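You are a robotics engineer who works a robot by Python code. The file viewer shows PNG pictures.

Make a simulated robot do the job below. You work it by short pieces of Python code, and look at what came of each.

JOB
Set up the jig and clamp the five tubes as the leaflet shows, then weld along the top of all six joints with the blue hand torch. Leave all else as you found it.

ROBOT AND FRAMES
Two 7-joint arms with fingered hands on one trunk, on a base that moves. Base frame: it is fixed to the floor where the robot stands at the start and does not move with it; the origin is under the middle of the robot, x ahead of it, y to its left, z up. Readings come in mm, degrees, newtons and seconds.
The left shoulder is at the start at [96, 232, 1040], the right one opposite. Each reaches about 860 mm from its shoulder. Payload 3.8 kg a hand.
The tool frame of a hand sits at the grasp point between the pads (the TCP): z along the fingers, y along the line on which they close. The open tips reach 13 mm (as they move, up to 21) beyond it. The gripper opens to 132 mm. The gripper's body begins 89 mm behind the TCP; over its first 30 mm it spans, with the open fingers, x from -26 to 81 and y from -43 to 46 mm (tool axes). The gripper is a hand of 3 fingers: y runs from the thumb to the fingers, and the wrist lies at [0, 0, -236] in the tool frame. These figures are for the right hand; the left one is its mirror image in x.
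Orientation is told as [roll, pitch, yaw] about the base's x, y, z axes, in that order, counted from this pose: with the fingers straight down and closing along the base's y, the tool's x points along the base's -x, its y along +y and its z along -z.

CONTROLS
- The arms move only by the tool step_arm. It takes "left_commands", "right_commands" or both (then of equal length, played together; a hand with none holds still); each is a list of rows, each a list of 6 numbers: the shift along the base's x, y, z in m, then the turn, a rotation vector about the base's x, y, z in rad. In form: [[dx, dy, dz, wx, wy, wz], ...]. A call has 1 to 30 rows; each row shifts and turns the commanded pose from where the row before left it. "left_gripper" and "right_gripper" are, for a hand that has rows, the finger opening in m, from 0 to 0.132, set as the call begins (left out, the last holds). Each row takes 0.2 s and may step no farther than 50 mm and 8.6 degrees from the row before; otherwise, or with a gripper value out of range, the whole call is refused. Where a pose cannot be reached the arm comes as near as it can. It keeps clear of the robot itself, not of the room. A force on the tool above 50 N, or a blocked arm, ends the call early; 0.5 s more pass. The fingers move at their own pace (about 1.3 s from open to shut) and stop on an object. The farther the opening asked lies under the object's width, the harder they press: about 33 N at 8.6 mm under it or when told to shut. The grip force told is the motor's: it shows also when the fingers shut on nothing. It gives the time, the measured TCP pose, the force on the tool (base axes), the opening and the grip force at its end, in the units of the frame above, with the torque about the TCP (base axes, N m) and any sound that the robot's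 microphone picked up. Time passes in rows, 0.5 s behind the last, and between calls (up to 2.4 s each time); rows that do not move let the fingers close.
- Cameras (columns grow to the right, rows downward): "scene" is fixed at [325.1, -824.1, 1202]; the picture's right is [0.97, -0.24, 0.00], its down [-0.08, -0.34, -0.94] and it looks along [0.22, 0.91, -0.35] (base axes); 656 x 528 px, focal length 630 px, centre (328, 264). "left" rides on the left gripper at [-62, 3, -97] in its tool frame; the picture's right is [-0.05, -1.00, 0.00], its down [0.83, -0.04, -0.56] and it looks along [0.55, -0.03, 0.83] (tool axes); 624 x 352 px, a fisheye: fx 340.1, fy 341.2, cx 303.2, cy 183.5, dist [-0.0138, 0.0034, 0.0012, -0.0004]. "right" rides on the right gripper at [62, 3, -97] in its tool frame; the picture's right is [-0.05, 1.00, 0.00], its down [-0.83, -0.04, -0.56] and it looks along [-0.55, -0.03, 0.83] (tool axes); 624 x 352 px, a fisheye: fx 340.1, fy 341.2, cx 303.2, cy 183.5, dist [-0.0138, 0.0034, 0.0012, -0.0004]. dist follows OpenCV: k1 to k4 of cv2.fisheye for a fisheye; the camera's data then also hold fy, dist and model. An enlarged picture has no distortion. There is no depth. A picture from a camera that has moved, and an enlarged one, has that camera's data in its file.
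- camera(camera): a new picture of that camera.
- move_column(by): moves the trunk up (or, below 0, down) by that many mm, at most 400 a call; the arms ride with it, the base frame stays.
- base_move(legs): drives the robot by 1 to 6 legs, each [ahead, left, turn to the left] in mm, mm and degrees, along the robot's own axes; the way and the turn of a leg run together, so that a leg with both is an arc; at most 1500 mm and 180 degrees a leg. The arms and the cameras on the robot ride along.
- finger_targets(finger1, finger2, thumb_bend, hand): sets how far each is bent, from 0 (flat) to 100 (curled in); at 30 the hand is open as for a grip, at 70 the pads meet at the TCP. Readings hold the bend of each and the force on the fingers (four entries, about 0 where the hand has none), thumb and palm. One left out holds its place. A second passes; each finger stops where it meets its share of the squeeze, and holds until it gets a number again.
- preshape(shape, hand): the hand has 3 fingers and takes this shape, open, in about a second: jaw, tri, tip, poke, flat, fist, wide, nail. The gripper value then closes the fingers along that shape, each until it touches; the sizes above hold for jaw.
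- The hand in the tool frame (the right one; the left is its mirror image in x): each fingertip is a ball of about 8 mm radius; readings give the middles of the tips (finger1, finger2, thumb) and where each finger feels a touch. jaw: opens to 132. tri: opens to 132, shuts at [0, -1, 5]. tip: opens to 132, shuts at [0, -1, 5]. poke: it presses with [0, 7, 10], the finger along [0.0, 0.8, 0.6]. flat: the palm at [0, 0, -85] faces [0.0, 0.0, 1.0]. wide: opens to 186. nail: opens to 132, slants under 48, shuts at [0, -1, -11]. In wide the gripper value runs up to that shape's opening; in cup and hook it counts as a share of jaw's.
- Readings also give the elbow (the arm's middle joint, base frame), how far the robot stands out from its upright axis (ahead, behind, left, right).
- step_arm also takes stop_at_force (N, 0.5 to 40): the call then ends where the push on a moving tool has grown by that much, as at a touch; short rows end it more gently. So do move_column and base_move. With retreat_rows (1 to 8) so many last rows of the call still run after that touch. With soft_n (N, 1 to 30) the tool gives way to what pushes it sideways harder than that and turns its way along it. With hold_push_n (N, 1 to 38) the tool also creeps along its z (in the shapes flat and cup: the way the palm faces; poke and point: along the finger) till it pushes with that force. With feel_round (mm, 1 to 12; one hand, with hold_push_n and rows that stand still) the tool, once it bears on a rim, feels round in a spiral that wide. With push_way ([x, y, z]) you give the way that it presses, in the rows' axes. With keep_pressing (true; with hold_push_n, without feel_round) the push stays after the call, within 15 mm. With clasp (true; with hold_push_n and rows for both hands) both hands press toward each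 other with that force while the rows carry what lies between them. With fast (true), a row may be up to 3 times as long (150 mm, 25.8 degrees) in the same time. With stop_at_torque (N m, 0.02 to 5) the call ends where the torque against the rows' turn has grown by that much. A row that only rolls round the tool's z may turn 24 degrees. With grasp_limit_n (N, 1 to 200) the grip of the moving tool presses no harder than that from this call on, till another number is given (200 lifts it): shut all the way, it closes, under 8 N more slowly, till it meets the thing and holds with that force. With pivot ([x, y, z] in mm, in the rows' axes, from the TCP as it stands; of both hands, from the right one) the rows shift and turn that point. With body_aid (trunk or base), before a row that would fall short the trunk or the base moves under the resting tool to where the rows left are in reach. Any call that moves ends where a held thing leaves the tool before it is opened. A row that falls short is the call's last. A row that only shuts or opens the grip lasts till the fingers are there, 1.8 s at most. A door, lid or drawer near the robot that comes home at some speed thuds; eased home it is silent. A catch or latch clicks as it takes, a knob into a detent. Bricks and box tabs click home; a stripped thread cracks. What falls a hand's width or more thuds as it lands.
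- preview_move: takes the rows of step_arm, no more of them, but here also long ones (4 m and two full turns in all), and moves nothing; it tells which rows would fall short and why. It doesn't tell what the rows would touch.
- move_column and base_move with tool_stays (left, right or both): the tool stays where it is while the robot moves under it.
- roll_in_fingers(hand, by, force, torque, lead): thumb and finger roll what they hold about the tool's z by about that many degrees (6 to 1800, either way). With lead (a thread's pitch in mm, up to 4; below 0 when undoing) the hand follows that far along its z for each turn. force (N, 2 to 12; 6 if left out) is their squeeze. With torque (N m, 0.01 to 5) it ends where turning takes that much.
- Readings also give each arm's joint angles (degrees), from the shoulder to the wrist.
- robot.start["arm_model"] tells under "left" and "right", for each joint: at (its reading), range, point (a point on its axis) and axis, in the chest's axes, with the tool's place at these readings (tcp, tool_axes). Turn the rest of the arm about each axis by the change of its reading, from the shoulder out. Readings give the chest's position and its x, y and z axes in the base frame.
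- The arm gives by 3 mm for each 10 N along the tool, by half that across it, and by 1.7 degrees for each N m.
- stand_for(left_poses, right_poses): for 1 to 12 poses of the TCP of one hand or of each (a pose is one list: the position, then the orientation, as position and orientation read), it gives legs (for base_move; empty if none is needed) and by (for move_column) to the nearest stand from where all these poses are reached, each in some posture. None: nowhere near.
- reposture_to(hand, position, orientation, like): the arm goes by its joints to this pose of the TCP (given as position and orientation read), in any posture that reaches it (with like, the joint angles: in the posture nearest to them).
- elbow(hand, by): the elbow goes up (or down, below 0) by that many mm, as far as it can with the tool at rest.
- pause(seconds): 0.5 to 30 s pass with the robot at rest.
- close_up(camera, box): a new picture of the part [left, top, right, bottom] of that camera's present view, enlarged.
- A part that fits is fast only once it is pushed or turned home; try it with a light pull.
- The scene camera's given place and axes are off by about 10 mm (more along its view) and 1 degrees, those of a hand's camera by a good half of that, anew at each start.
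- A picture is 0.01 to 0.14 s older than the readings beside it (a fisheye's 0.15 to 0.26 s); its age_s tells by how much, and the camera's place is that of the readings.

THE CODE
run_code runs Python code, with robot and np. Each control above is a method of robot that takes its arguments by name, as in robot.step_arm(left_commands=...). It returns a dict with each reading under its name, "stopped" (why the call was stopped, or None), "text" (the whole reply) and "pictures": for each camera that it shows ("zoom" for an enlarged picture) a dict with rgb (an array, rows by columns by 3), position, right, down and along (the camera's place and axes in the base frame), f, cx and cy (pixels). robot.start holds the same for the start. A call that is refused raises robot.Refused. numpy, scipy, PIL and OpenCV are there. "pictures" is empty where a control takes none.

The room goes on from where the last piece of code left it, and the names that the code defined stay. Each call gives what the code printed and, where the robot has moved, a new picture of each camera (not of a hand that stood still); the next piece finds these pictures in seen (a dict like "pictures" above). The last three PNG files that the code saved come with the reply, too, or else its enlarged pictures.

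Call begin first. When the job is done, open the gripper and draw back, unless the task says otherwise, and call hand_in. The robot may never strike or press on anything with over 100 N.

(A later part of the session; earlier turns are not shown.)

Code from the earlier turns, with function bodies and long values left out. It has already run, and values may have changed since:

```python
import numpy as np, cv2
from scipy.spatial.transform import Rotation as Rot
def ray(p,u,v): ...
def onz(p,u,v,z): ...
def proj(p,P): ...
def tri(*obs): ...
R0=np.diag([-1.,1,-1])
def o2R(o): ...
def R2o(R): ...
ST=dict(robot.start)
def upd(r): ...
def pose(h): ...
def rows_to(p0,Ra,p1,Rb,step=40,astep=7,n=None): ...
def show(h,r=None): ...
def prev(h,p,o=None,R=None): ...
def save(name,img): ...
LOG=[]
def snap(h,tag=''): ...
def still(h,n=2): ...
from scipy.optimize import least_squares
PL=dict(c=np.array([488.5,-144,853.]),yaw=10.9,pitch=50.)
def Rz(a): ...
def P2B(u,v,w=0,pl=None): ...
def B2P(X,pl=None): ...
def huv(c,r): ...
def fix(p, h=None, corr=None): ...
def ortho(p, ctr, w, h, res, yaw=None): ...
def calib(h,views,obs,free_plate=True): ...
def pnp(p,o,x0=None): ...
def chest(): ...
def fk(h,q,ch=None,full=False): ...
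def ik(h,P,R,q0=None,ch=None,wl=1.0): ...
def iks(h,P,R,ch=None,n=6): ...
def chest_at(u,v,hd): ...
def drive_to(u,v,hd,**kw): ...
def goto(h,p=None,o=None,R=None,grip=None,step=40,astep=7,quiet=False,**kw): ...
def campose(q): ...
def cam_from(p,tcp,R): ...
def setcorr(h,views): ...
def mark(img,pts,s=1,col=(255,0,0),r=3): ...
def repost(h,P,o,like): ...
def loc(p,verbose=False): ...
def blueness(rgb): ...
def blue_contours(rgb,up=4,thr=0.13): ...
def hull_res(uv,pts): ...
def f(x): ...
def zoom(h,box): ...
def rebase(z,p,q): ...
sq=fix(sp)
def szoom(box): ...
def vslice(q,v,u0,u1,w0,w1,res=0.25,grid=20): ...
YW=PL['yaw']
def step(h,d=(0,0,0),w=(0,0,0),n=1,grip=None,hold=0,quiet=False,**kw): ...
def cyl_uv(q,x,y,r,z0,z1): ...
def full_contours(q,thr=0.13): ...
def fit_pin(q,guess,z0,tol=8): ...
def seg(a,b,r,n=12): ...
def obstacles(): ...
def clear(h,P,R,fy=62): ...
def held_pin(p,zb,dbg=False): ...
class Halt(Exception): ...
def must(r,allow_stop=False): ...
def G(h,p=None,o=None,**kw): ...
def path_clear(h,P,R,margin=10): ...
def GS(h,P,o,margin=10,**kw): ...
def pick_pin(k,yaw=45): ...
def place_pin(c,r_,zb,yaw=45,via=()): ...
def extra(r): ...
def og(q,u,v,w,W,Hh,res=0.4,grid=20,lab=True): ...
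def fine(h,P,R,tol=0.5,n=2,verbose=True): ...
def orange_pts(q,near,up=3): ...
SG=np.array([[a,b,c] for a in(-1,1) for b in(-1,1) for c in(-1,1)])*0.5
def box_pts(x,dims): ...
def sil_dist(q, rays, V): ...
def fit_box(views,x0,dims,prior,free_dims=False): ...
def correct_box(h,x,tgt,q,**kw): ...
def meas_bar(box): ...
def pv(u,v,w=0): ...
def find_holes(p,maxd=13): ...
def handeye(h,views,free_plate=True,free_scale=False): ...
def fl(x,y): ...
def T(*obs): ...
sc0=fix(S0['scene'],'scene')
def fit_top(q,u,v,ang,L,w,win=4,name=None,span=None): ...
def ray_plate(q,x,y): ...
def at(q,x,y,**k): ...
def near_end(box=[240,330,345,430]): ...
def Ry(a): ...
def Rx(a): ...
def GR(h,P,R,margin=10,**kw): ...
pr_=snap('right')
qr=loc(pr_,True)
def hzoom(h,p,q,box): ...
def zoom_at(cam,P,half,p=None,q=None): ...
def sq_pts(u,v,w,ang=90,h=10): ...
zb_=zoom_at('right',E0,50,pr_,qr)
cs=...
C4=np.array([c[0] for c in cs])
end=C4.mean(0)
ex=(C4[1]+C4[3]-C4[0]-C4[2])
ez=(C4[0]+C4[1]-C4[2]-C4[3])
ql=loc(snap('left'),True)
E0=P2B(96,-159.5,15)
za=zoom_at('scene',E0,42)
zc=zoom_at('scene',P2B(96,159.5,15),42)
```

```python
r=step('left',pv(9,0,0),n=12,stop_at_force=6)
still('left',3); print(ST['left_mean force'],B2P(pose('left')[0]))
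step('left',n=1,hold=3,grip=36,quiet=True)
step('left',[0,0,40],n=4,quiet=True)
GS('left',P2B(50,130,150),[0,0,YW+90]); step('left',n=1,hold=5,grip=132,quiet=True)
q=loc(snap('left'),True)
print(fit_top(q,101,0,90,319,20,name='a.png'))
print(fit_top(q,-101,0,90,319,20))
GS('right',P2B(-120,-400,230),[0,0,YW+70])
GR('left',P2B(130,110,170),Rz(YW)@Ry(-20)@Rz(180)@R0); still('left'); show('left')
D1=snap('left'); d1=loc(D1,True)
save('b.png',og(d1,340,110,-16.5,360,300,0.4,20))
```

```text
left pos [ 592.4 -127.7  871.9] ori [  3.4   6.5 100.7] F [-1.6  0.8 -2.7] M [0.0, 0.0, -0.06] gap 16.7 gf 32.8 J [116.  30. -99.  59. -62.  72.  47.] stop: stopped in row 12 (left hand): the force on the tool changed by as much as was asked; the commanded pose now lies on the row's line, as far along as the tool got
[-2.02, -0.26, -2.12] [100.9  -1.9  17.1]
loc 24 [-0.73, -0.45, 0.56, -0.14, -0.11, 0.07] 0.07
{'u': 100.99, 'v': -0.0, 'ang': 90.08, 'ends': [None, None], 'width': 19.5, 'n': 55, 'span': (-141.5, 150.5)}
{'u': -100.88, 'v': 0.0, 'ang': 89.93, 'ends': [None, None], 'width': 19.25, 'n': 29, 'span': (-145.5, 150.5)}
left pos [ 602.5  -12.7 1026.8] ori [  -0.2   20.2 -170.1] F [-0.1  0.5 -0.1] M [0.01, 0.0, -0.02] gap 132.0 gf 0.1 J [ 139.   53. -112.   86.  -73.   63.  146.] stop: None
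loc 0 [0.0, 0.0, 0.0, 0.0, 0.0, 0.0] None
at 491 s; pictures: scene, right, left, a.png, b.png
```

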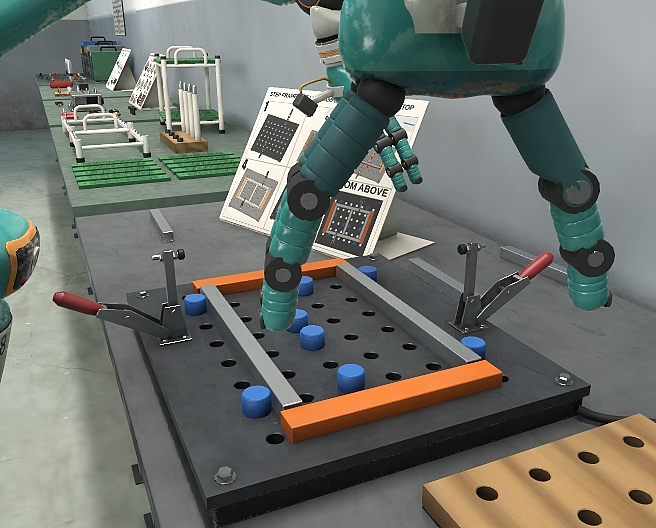

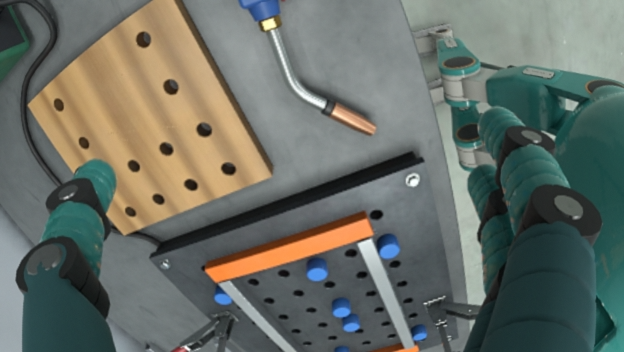

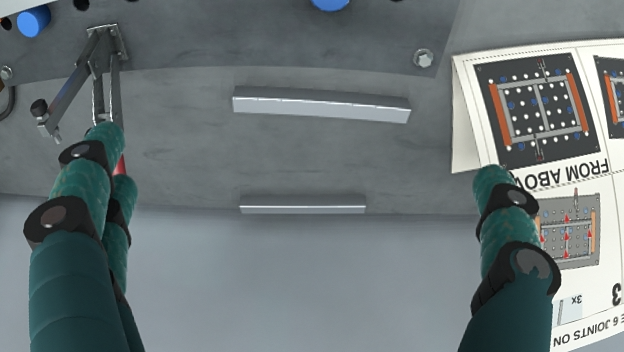

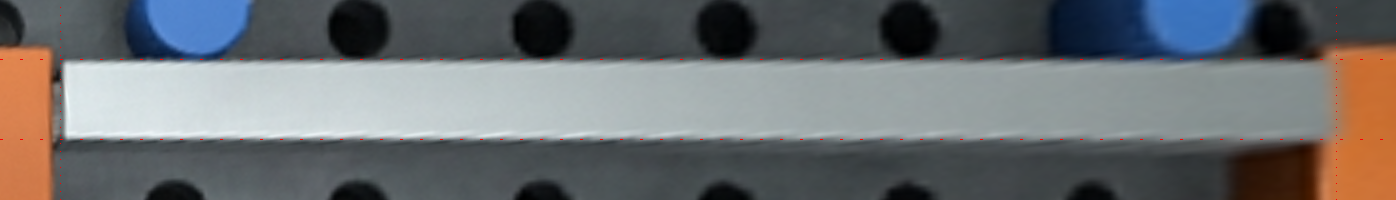

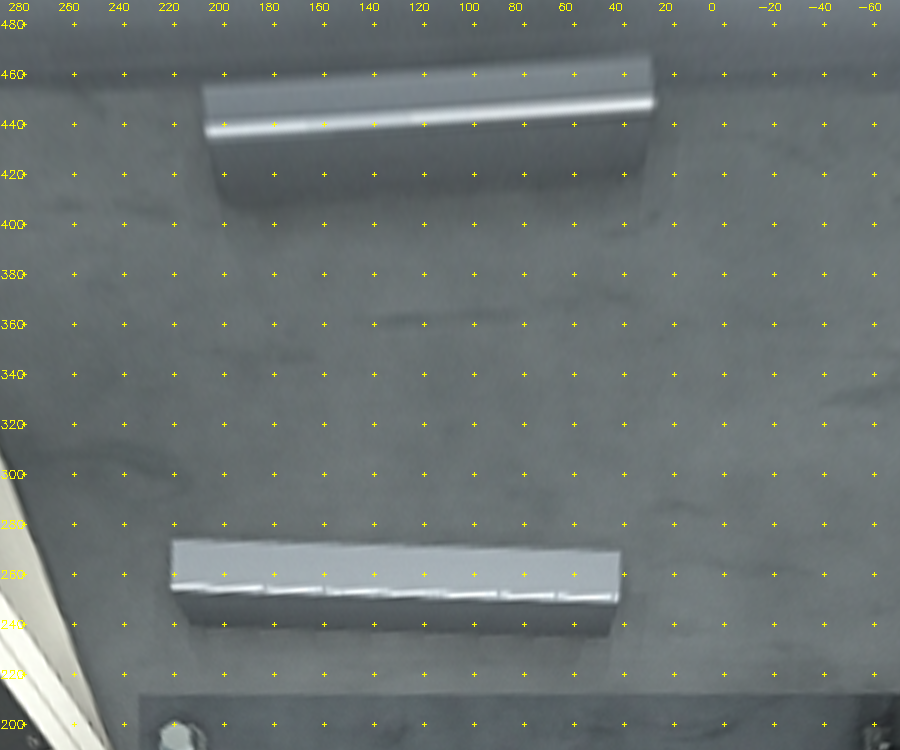

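```python
print('table far edge',[B2P(onz(sc0,x,y,819)) for x,y in [(415,205),(620,293)]], B2P(onz(d1,400,213,819)))
cand=[p for p in LOG if p['h']=='left' and np.linalg.norm(B2P(p['tcp'])-[-30,765,130])<8]
qq=loc(cand[-1]); print('wall foot',B2P(onz(qq,340,127,0)))
save('a.png',cv2.resize(qq['rgb'][50:250,280:480],None,fx=4,fy=4))
print(fit_top(d1,261.5,131.5,88.4,179,-16.5))
print(ST['chest position'])
def reach_tab(h,stn,poses):
    ch=chest_at(*stn); out=[]
    for P,R in poses:
        q_,e,m=ik(h,P,R,[120,60,-95,60,-70,70,0],ch); out.append((np.round(q_).astype(int).tolist(),round(float(e)),round(float(m))))
    sh=fk(h,q_,ch,True)[2][1]; print(h,stn,'shoulder',B2P(sh)); [print('   ',x) for x in out]
PE=P2B(470,118,-20)
for stn in [(-470,0,0),(-470,-80,-30),(-470,-40,-45),(-470,0,-60)]:
    reach_tab('left',stn,[(P2B(261,131,-18),Rz(YW+88)@R0),(P2B(261,131,-18),Rz(YW-92)@R0),(PE,Rz(YW)@Ry(-35)@Rz(180)@R0),(PE,Rz(YW)@Ry(-25)@Rz(180)@R0),(P2B(0,-150,20),Rz(YW)@R0),(P2B(0,150,20),Rz(YW+180)@R0)])
```

```text
table far edge [array([488.2, 574.3, -35.8]), array([497.3,  -1.7, -35.8])] [485.6 276.5 -35.8]
wall foot [ 622.2  941.5 -854.8]
{'u': 261.65, 'v': 131.5, 'ang': 88.51, 'ends': [89.875, -89.375], 'width': 19.75, 'n': 42, 'span': (-83.5, 80.5)}
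[36.9, -235.1, 1126.9]
left (-470, 0, 0) shoulder [-401.1  235.6  286. ]
    ([107, 18, -94, 11, -72, 76, 13], 35, 9)
    ([106, 18, -82, 11, -83, 77, -167], 35, 5)
    ([102, 16, -105, 11, -76, 29, 113], 109, 9)
    ([104, 17, -106, 11, -70, 36, 109], 129, 9)
    ([121, 11, -92, 64, -75, 77, -14], 0, 34)
    ([119, 61, -103, 108, -80, 67, 158], 0, 14)
left (-470, -80, -30) shoulder [-295.4   97.9  268.4]
    ([87, 84, -83, 64, -75, 74, 26], 0, 41)
    ([80, 83, -72, 64, -80, 77, -153], 0, 19)
    ([89, 55, -96, 11, -61, 41, 94], 10, 9)
    ([90, 56, -96, 11, -62, 49, 94], 34, 9)
    ([108, 68, -90, 116, -86, 74, 11], 0, 28)
    ([61, 124, -65, 133, -80, 57, 149], 0, 11)
left (-470, -40, -45) shoulder [-255.    86.   268.9]
    ([57, 104, -64, 77, -69, 66, 31], 0, 43)
    ([40, 102, -44, 77, -72, 69, -148], 0, 24)
    ([73, 85, -82, 44, -81, 37, 118], 0, 42)
    ([81, 70, -99, 11, -49, 53, 91], 5, 9)
    ([101, 83, -86, 124, -87, 75, 18], 0, 20)
    ([63, 142, -83, 141, -79, 45, 148], 0, 3)
left (-470, 0, -60) shoulder [-231.    71.3  265.6]
    ([44, 121, -78, 85, -44, 49, 21], 0, 26)
    ([73, 121, -100, 85, -54, 53, -155], 0, 17)
    ([46, 102, -74, 56, -68, 27, 123], 0, 45)
    ([55, 95, -78, 37, -54, 45, 103], 0, 35)
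    ([75, 99, -62, 131, -88, 76, 22], 0, 13)
    ([46, 147, -90, 142, -76, 27, 149], 31, 0)
at 491 s; pictures: a.png
```

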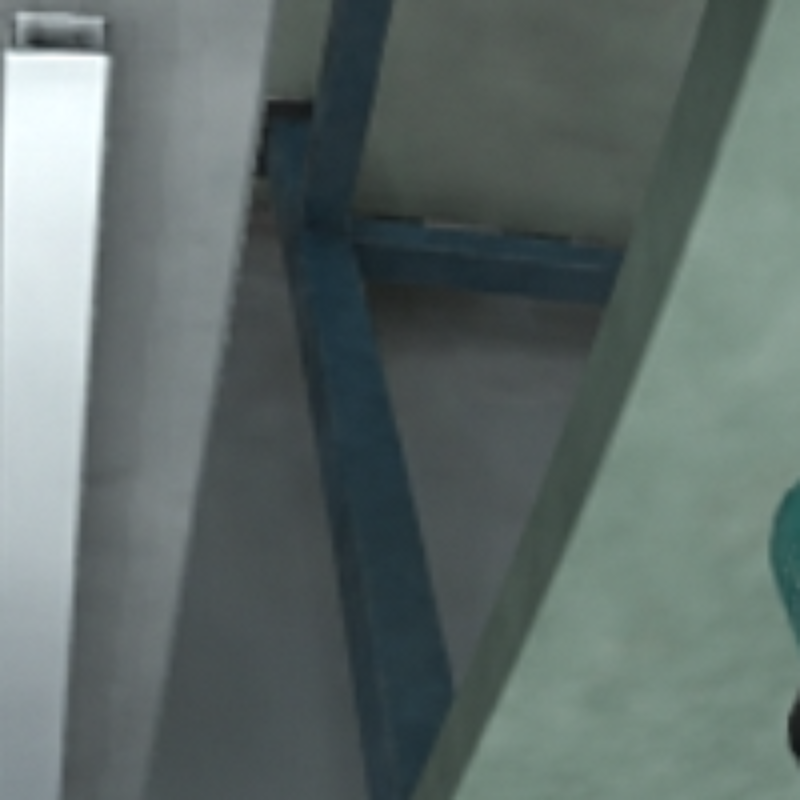

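```python
GS('left',P2B(0,150,210),[0,0,YW+90],grip=40)
r=drive_to(-470,-90,-45); print(B2P(pose('left')[0]),B2P(pose('right')[0])); show('left')
GS('left',P2B(20,-50,210),[0,0,YW]); still('left')
p=snap('left'); q=loc(p,True); save('a.png',cv2.resize(p['rgb'],None,fx=2,fy=2,interpolation=cv2.INTER_CUBIC))
```

```text
[[18.908207549116057, -77.8544088151135, 0.0], [0.0, 0.0, -44.64414938594854]] None [46.6, -313.3, -35.4] [63.8, -326.1, 1128.4]
[  -8.5 -317.2  209.4] [-481.5 -625.9  228.7]
left pos [ 539.7 -457.3 1064.2] ori [ 0.4 -0.1 55.5] F [-0.5 -0.3 -0.7] M [0.03, -0.02, -0.01] gap 40.9 gf 0.0 J [137.  65. -99.  97. -61.  86.  56.] stop: None
loc 9 [-0.28, 0.82, -1.13, 0.06, -0.09, -0.07] 0.09
at 500 s; pictures: scene, right, left, a.png
```

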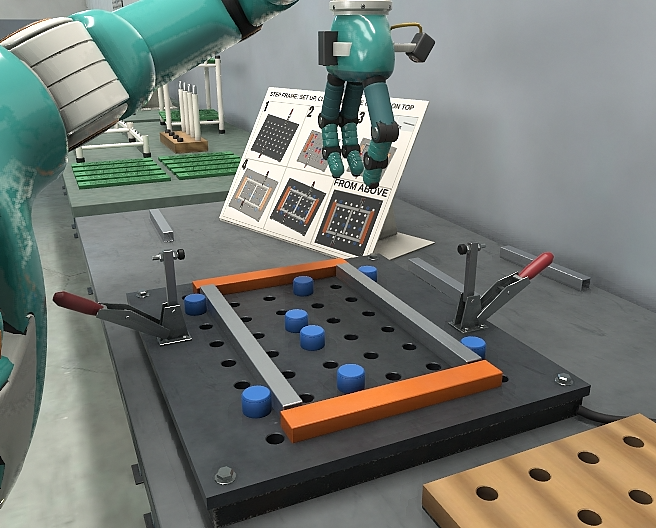

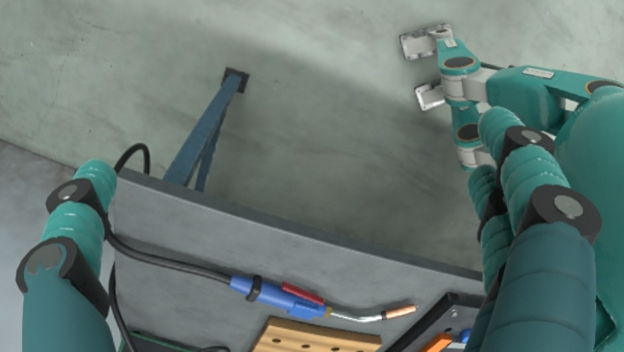

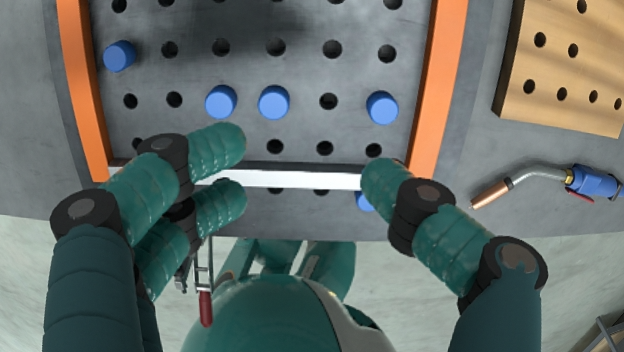

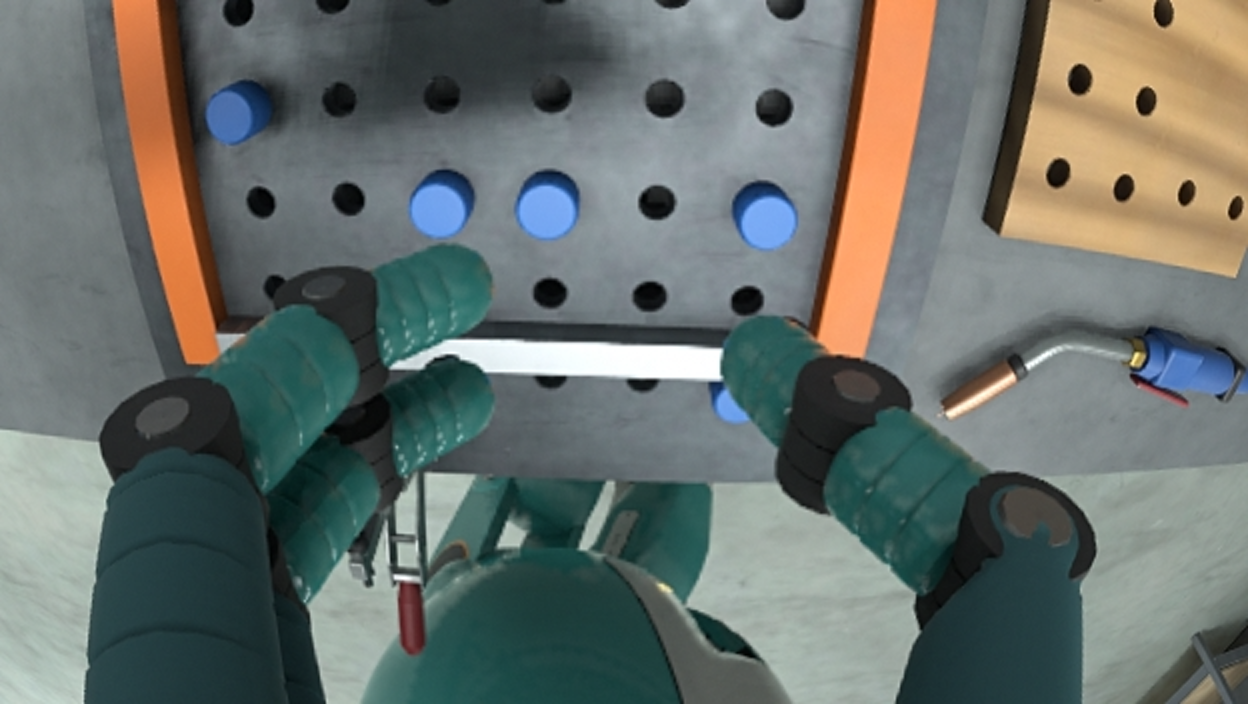

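```python
o=[0,0,YW-91.5]
GS('left',P2B(150,110,190),[0,0,YW-60]); GS('left',P2B(261,115.5,90),o); 
GS('left',P2B(261.2,115.5,15),o,step=20); still('left'); show('left')
q=loc(snap('left'),True); fd=fit_top(q,261.6,131.5,88.5,179,-16.5,name='a.png'); print(fd,B2P(q['tcp']),R2o(q['R']))
```

```text
left pos [729.1  15.2 870.1] ori [  0.6   0.1 -81. ] F [ 0.1  0.5 -0.8] M [0.02, 0.0, 0.04] gap 41.3 gf 0.1 J [ 111.  109. -120.   77.  -66.   66. -154.] stop: None
loc 1 [0.0, 0.0, 0.0, 0.0, 0.0, 0.0] None
{'u': 259.22, 'v': 131.56, 'ang': 88.4, 'ends': [90.125, None], 'width': 18.75, 'n': 39, 'span': (-71.5, 80.5)} [260.5 115.   15.3] [  0.6   0.1 -81. ]
at 505 s; pictures: scene, left, a.png
```

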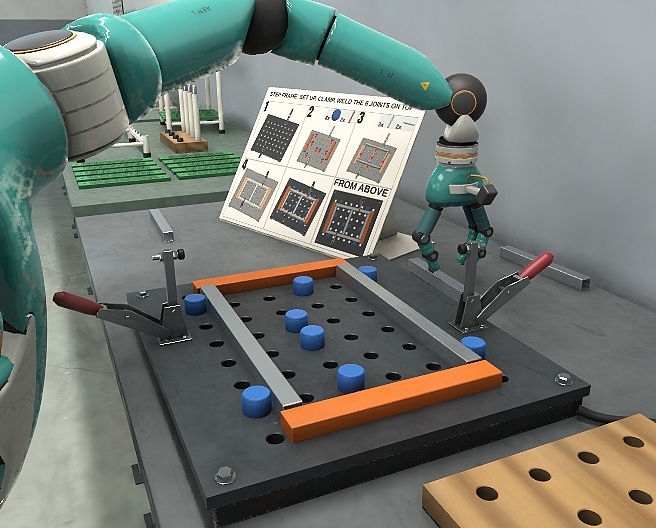

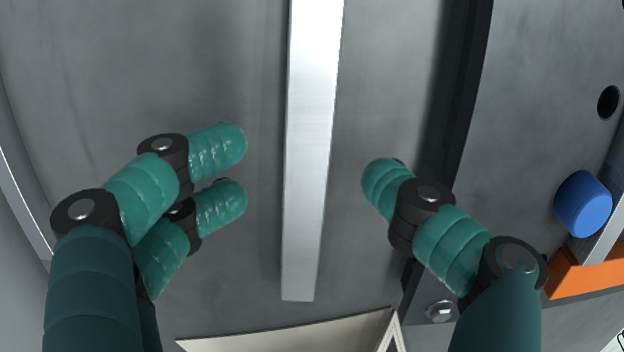

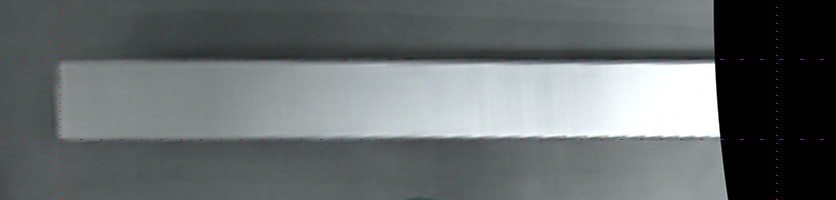

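```python
must(step('left',pv(-1.3,0.3,-32.5),n=8,stop_at_force=4))
step('left',n=1,grip=0,hold=2,grasp_limit_n=30); print(ST['left_fingertips'],B2P(pose('left')[0]))
DG=snap('left')
must(step('left',[0,0,20],n=3,hold=3)); print(ST['left_mean force'])
G('left',P2B(255,110,70),o,step=20)
GS('left',P2B(60,100,75),o,step=20)
GS('left',P2B(20,60,75),[0,0,YW],step=20,astep=6)
GS('left',P2B(16,-150,70),[0,0,YW],step=20)
G('left',P2B(16,-150,48),[0,0,YW],step=10); still('left'); show('left')
ql=loc(snap('left'),True); t=B2P(ql['tcp']); print(t,R2o(ql['R']))
ft=fit_top(ql,t[0]-16.5,t[1],0,179,t[2]+1,name='a.png'); print(ft)
z=szoom([290,310,490,430]); save('b.png',cv2.resize(z['rgb'],None,fx=2,fy=2,interpolation=cv2.INTER_CUBIC))
```

```text
left pos [729.4  14.3 837.5] ori [  0.6   0.1 -81. ] F [-0.4 -0.8 -0.4] M [0.01, 0.03, 0.0] gap 41.3 gf 0.0 J [ 106.  107. -122.   77.  -63.   60. -155.] stop: None
left pos [729.3  14.1 837.3] ori [  0.6   0.1 -81. ] F [-0.6  0.1  0.2] M [-0.01, -0.02, 0.01] gap 18.2 gf 30.0 J [ 106.  107. -122.   77.  -63.   60. -155.] stop: None
[[-11.5, 15.9, 5.4], [12.1, 16.4, 4.0], [-0.5, -15.0, 2.7]] [260.5 113.8 -17.5]
left pos [728.9  15.3 857.5] ori [  0.6   0.  -81. ] F [ 0.4  0.2 -2. ] M [-0.02, 0.04, -0.01] gap 17.8 gf 30.0 J [ 108.  108. -120.   77.  -65.   63. -154.] stop: None
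[0.19, 0.06, -1.47]
left pos [ 533.7 -288.9  901.4] ori [ 0.   0.3 10. ] F [-0.9  0.4 -2. ] M [-0.03, -0.05, 0.05] gap 17.1 gf 29.8 J [113.  94. -98. 128. -83.  72.  10.] stop: None
loc 6 [-0.31, 0.36, -0.19, 0.11, -0.09, -0.02] 0.12
[  14.7 -149.9   46.4] [ 0.1  0.2 10. ]
few 0
None
at 522 s; pictures: scene, left, a.png, b.png
```

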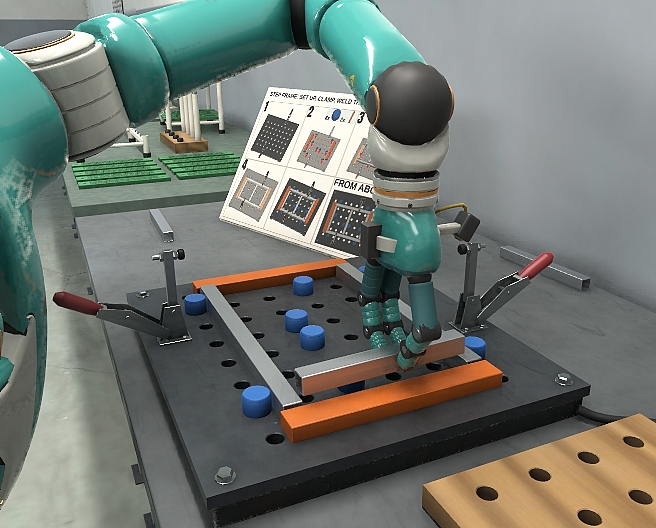

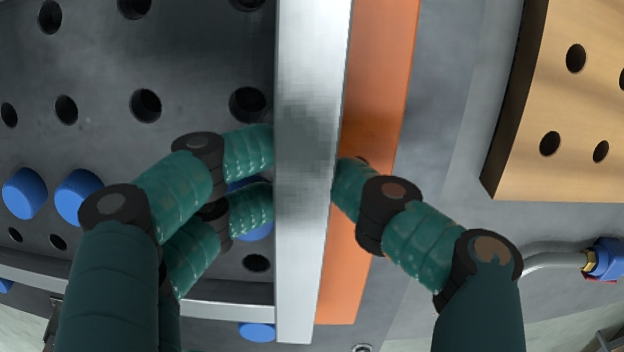

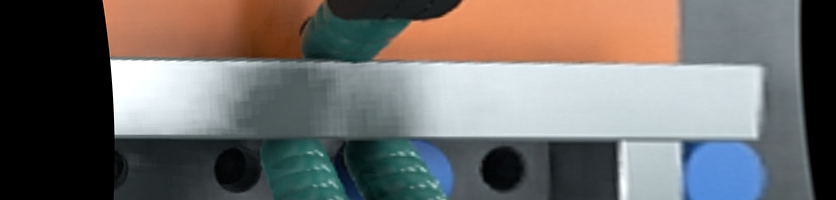

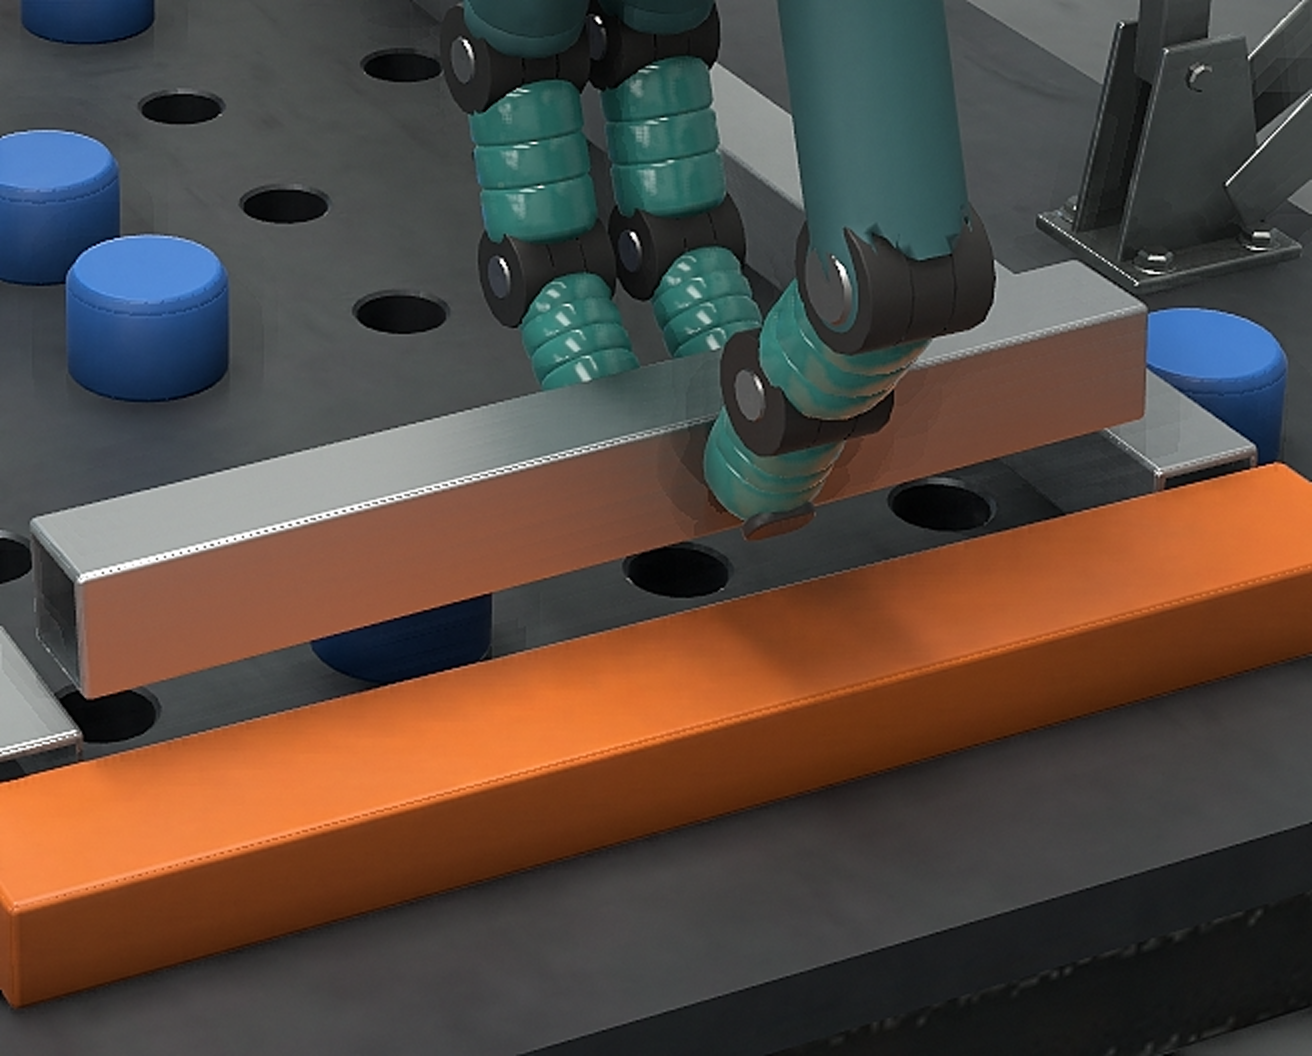

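```python
def bodyR(x): return Rz(PL['yaw'])@Rot.from_euler('xyz',x[3:6],degrees=True).as_matrix()
def fit_pts(pts,lines,x0,dims=(179,19.4,19.4),prior=(5,5,5,5,5,5)):
    """pts: (cam,(su,sv,sw),(x,y)); lines: (cam,(sv,sw),(x,y)) point on a long edge"""
    d=np.array(dims)/2
    def ff(x):
        R=bodyR(x); c=P2B(*x[:3]); e=[]
        for q,s_,uv in pts:
            o_,r_=ray(q,*uv); X=c+R@(d*np.array(s_))-o_; e+=list((X-r_*(X@r_))/0.3)
        for q,s_,uv in lines:
            o_,r_=ray(q,*uv); X=c+R@(d*np.array([0,*s_]))-o_; n_=np.cross(r_,R[:,0]); e.append(X@n_/np.linalg.norm(n_)/0.2)
        return np.r_[e,(x-x0)/np.array(prior)]
    s=least_squares(ff,np.array(x0,float),loss='soft_l1'); print('pose',np.round(s.x,2).tolist(),'rms',round(float(np.sqrt(np.mean(s.fun[:-6]**2))),2)); return s.x
h2=lambda x,y:((x+.5)/2-.5,(y+.5)/2-.5)
x=fit_pts([(z,(-1,1,1),h2(30,521)),(z,(-1,-1,1),h2(80,578)),(z,(1,-1,1),h2(1147,308)),(z,(1,1,1),h2(1075,260)),(z,(-1,-1,-1),h2(89,699)),(z,(1,-1,-1),h2(1145,415)),(z,(-1,1,-1),h2(37,637)),(ql,(-1,1,1),(277,343)),(ql,(-1,-1,1),(311,344))],
 [(ql,(1,1),(278,2)),(ql,(-1,1),(352.5,2))],[-2,-150,37,0,0,0])
def wire(q,x,dims=(179,19.4,19.4),s=2):
    V=box_pts(x,np.array(dims)); P=[]
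    for i in range(8):
        for j in range(i+1,8):
            if np.abs(SG[i]-SG[j]).sum()==1: P+=[V[i]+(V[j]-V[i])*t for t in np.linspace(0,1,int(np.linalg.norm(V[i]-V[j])/4)+2)]
    uv=proj(q,np.array(P)); uv=uv[(np.abs(uv)<3000).all(1)]
    return mark(q['rgb'],uv,s,r=0.6)
save('a.png',wire(ql,x)); save('b.png',wire(z,x))
```

```text
pose [-1.79, -150.49, 38.22, -1.64, -1.41, -0.16] rms 0.74
at 522 s; pictures: a.png, b.png
```

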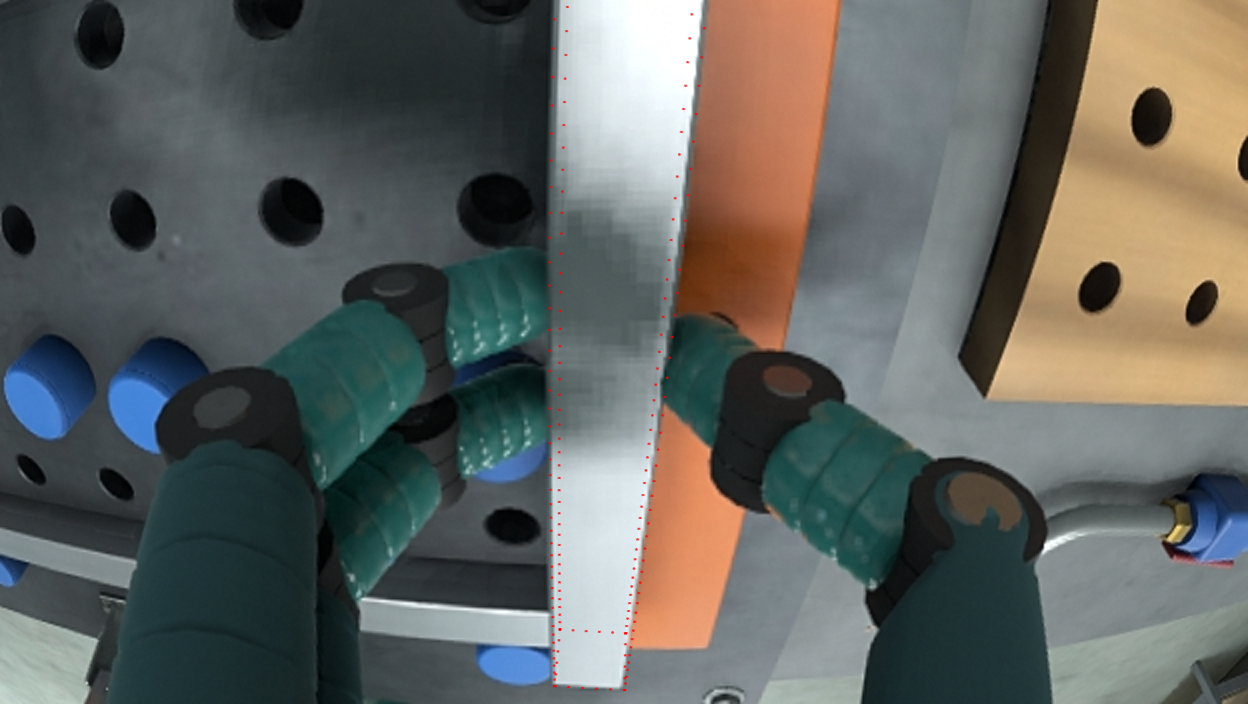

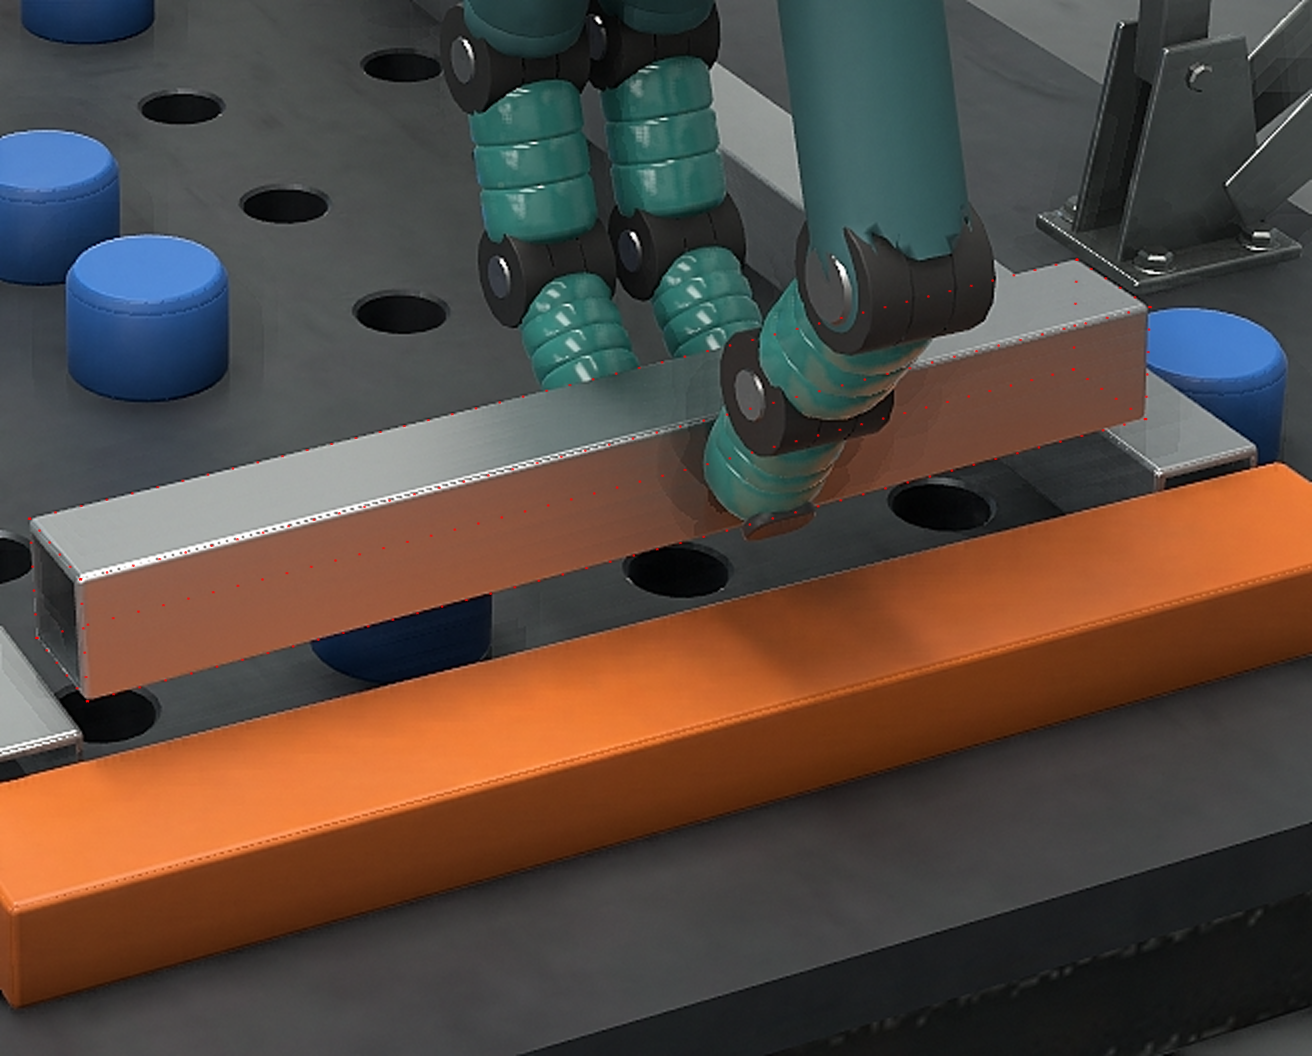

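```python
correct_box('left',x,[0.3,-149.9,33,0,0,0],ql)
r=step('left',[0,0,-16],n=12,stop_at_force=2.5)
still('left',3); show('left'); print(ST['left_mean force'],ST.get('left_touch'))
ql=loc(snap('left'),True); print(B2P(ql['tcp']))
z=szoom([270,330,490,450]); save('b.png',cv2.resize(z['rgb'],None,fx=2,fy=2,interpolation=cv2.INTER_CUBIC))
```

```text
left pos [ 535.1 -287.9  887.6] ori [ 1.6  2.  10. ] F [ 0.2  0.1 -0.8] M [0.0, -0.04, -0.01] gap 17.1 gf 30.2 J [111.  92. -98. 126. -82.  72.   9.] stop: stopped in row 9 (left hand): the force on the tool changed by as much as was asked; the commanded pose now lies on the row's line, as far along as the tool got
left pos [ 535.2 -287.5  887.5] ori [ 1.6  2.  10. ] F [ 0.1 -1.1 -0.2] M [-0.03, -0.02, 0.02] gap 17.1 gf 30.0 J [111.  92. -98. 126. -82.  72.   9.] stop: None
[0.37, -0.56, -0.63] [[-12.5, 9.9, 4.1], [10.6, 10.9, 3.3], [-0.3, -10.2, 4.4]]
loc 5 [-0.51, 0.08, -0.05, 0.17, -0.14, -0.04] 0.09
[  16.2 -149.1   32.6]
at 526 s; pictures: scene, left, b.png
```

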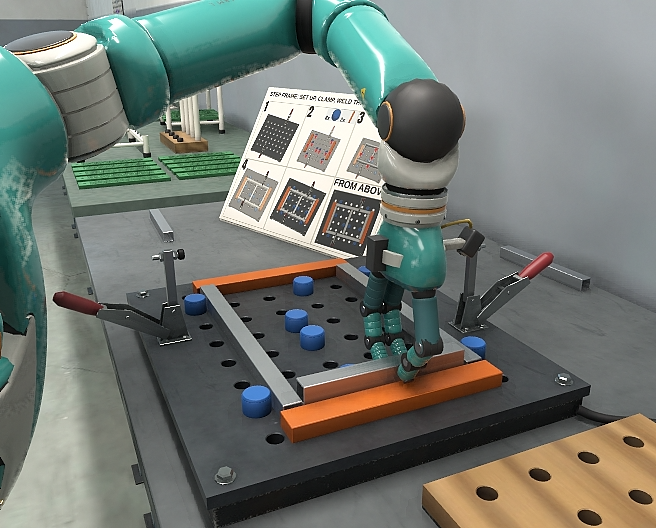

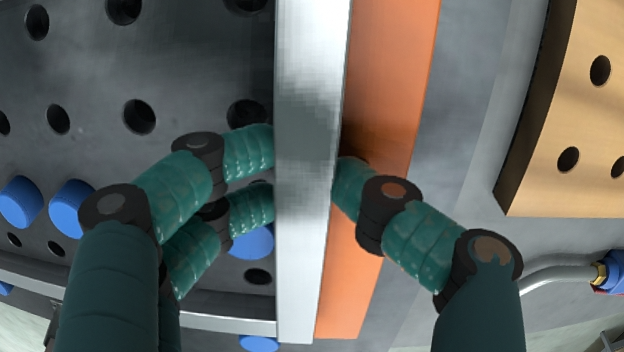

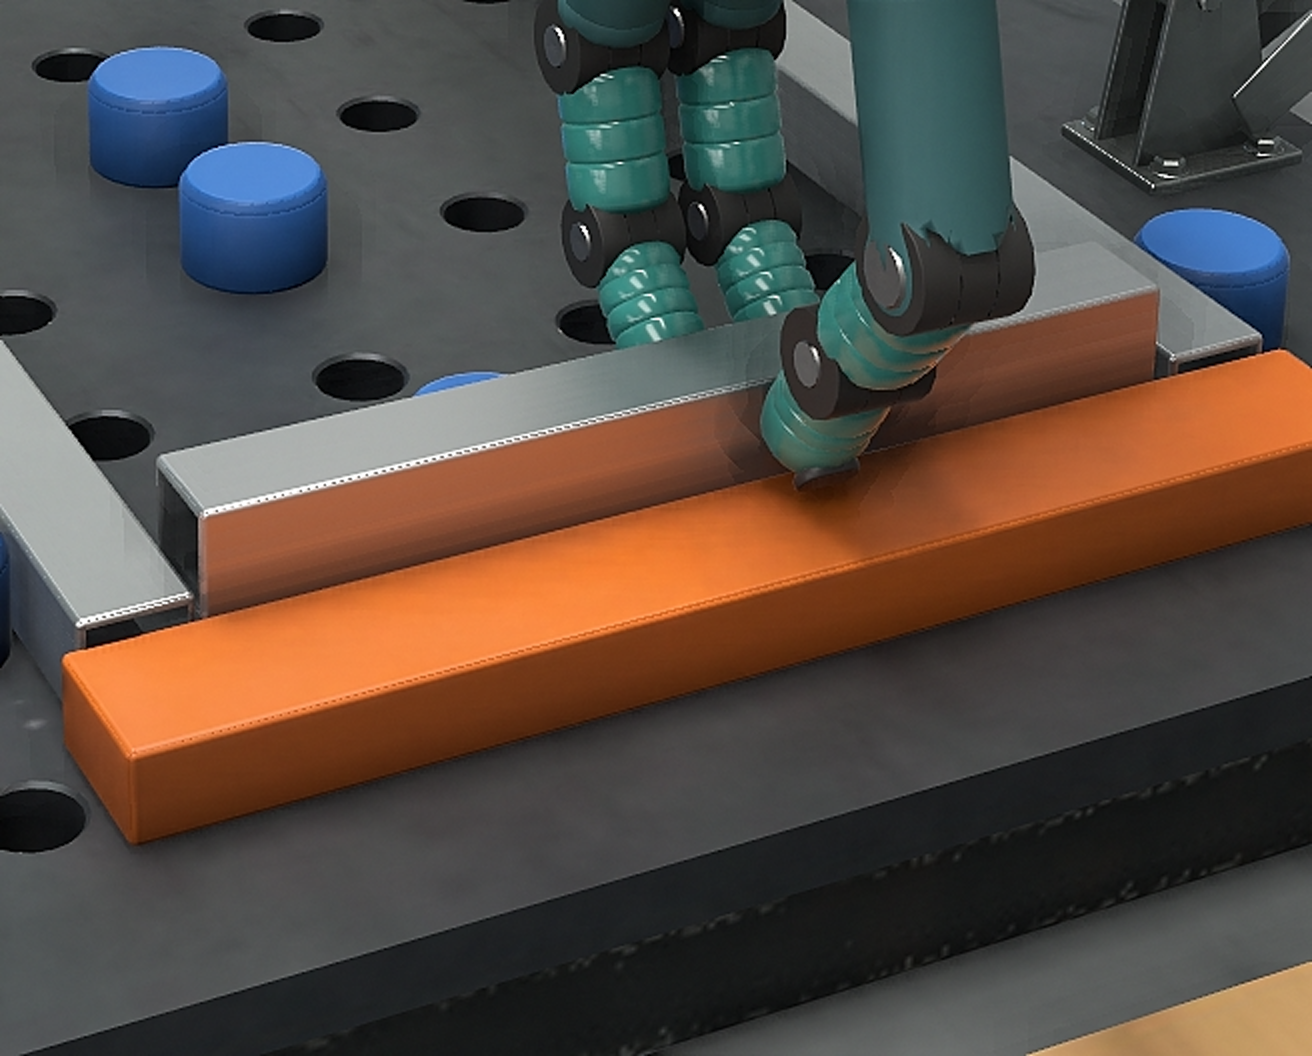

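```python
r=step('left',pv(0,-0.3,-1),n=2,stop_at_force=2.5)
step('left',n=1,hold=3,grasp_limit_n=2,quiet=False)
step('left',n=1,hold=3,grip=28)
step('left',[0,0,40],n=4,quiet=True)
z=szoom([270,330,490,450]); save('b.png',cv2.resize(z['rgb'],None,fx=2,fy=2,interpolation=cv2.INTER_CUBIC))
```

```text
left pos [ 535.2 -287.5  887.5] ori [ 1.6  2.  10.1] F [-0.5  0.7 -0.3] M [-0.01, -0.02, 0.0] gap 17.1 gf 30.1 J [111.  92. -98. 126. -82.  72.   9.] stop: None
left pos [ 535.1 -287.9  887.9] ori [1.6 1.9 9.9] F [-0.8  1.7  2.7] M [-0.05, -0.04, 0.01] gap 18.3 gf 2.3 J [111.  92. -98. 126. -82.  72.   9.] stop: None
left pos [ 535.4 -288.8  888.2] ori [ 1.6  2.  10. ] F [-0.5  0.5  1.9] M [-0.04, -0.03, 0.02] gap 27.6 gf 0.1 J [111.  92. -98. 126. -82.  72.   9.] stop: None
at 531 s; pictures: scene, left, b.png
```

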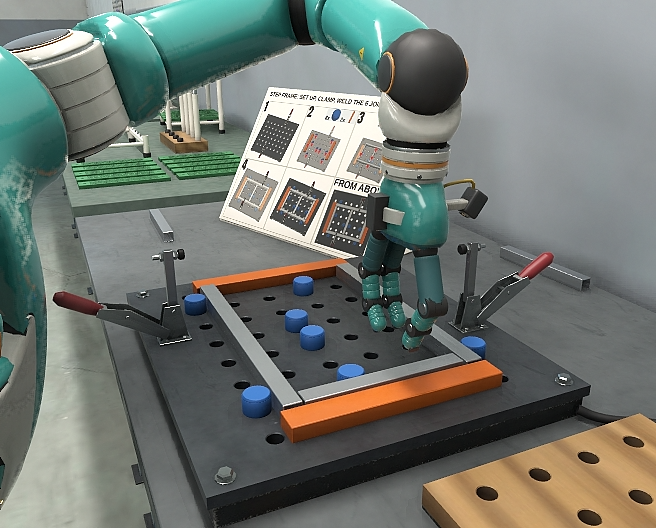

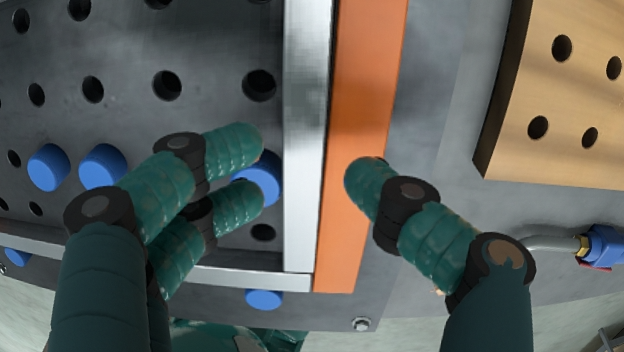

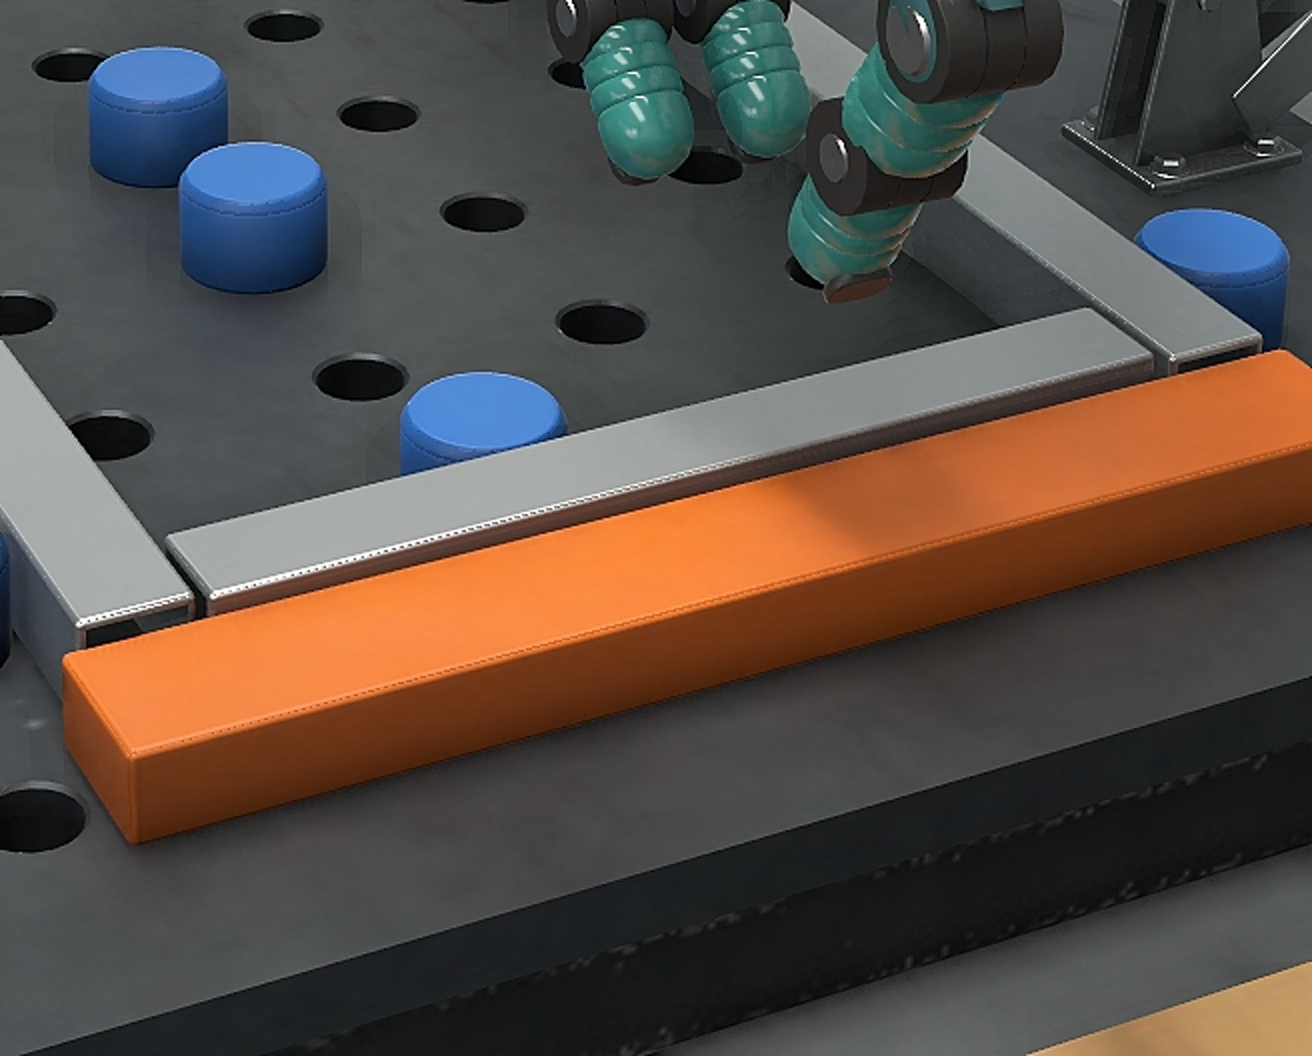

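```python
GS('left',P2B(30,-60,130),[0,0,YW]); GS('left',P2B(60,110,130),[0,0,YW],grip=100)
RE=Rz(YW+3.6)@Ry(-38)@R0@Rz(5.9)
for P in (P2B(484,120,-20),P2B(484,120,50)):
    q_,e,m=ik('left',P,RE); print(np.round(q_),round(e,1),round(m),B2P(fk('left',q_,full=True)[2][3]))
GR('left',P2B(330,120,110),RE)
must(goto('left',P2B(430,120,70),R=RE,stop_at_force=3,step=10)); still('left')
p=snap('left'); q=loc(p); fe=fit_top(q,452,118,93.6,178,-16.5,win=6,name='a.png'); print(fe,ST['left_fingertips'])
save('b.png',og(q,460,118,-36,300,200,0.4,20))
```

```text
[ 72.  84. -87.  36. -71.  32. -74.] 0.0 34 [ 54.6 128.8 257.7]
[ 77.  91. -82.  42. -79.  40. -72.] 0.0 40 [ 47.9 147.1 295.4]
left pos [897.4  47.7 925.5] ori [  4.6 -38.1   6.2] F [0.1 0.4 0.3] M [0.01, -0.04, 0.0] gap 97.8 gf 0.0 J [ 113.  104. -124.   68.  -88.   35.  -52.] stop: None
{'u': 449.27, 'v': 117.83, 'ang': 93.9, 'ends': [90.625, -87.875], 'width': 19.25, 'n': 40, 'span': (-75.0, 81.0)} [[-12.2, 57.5, 5.9], [12.2, 58.1, 5.9], [-0.5, -58.7, 4.7]]
at 541 s; pictures: scene, left, a.png, b.png
```

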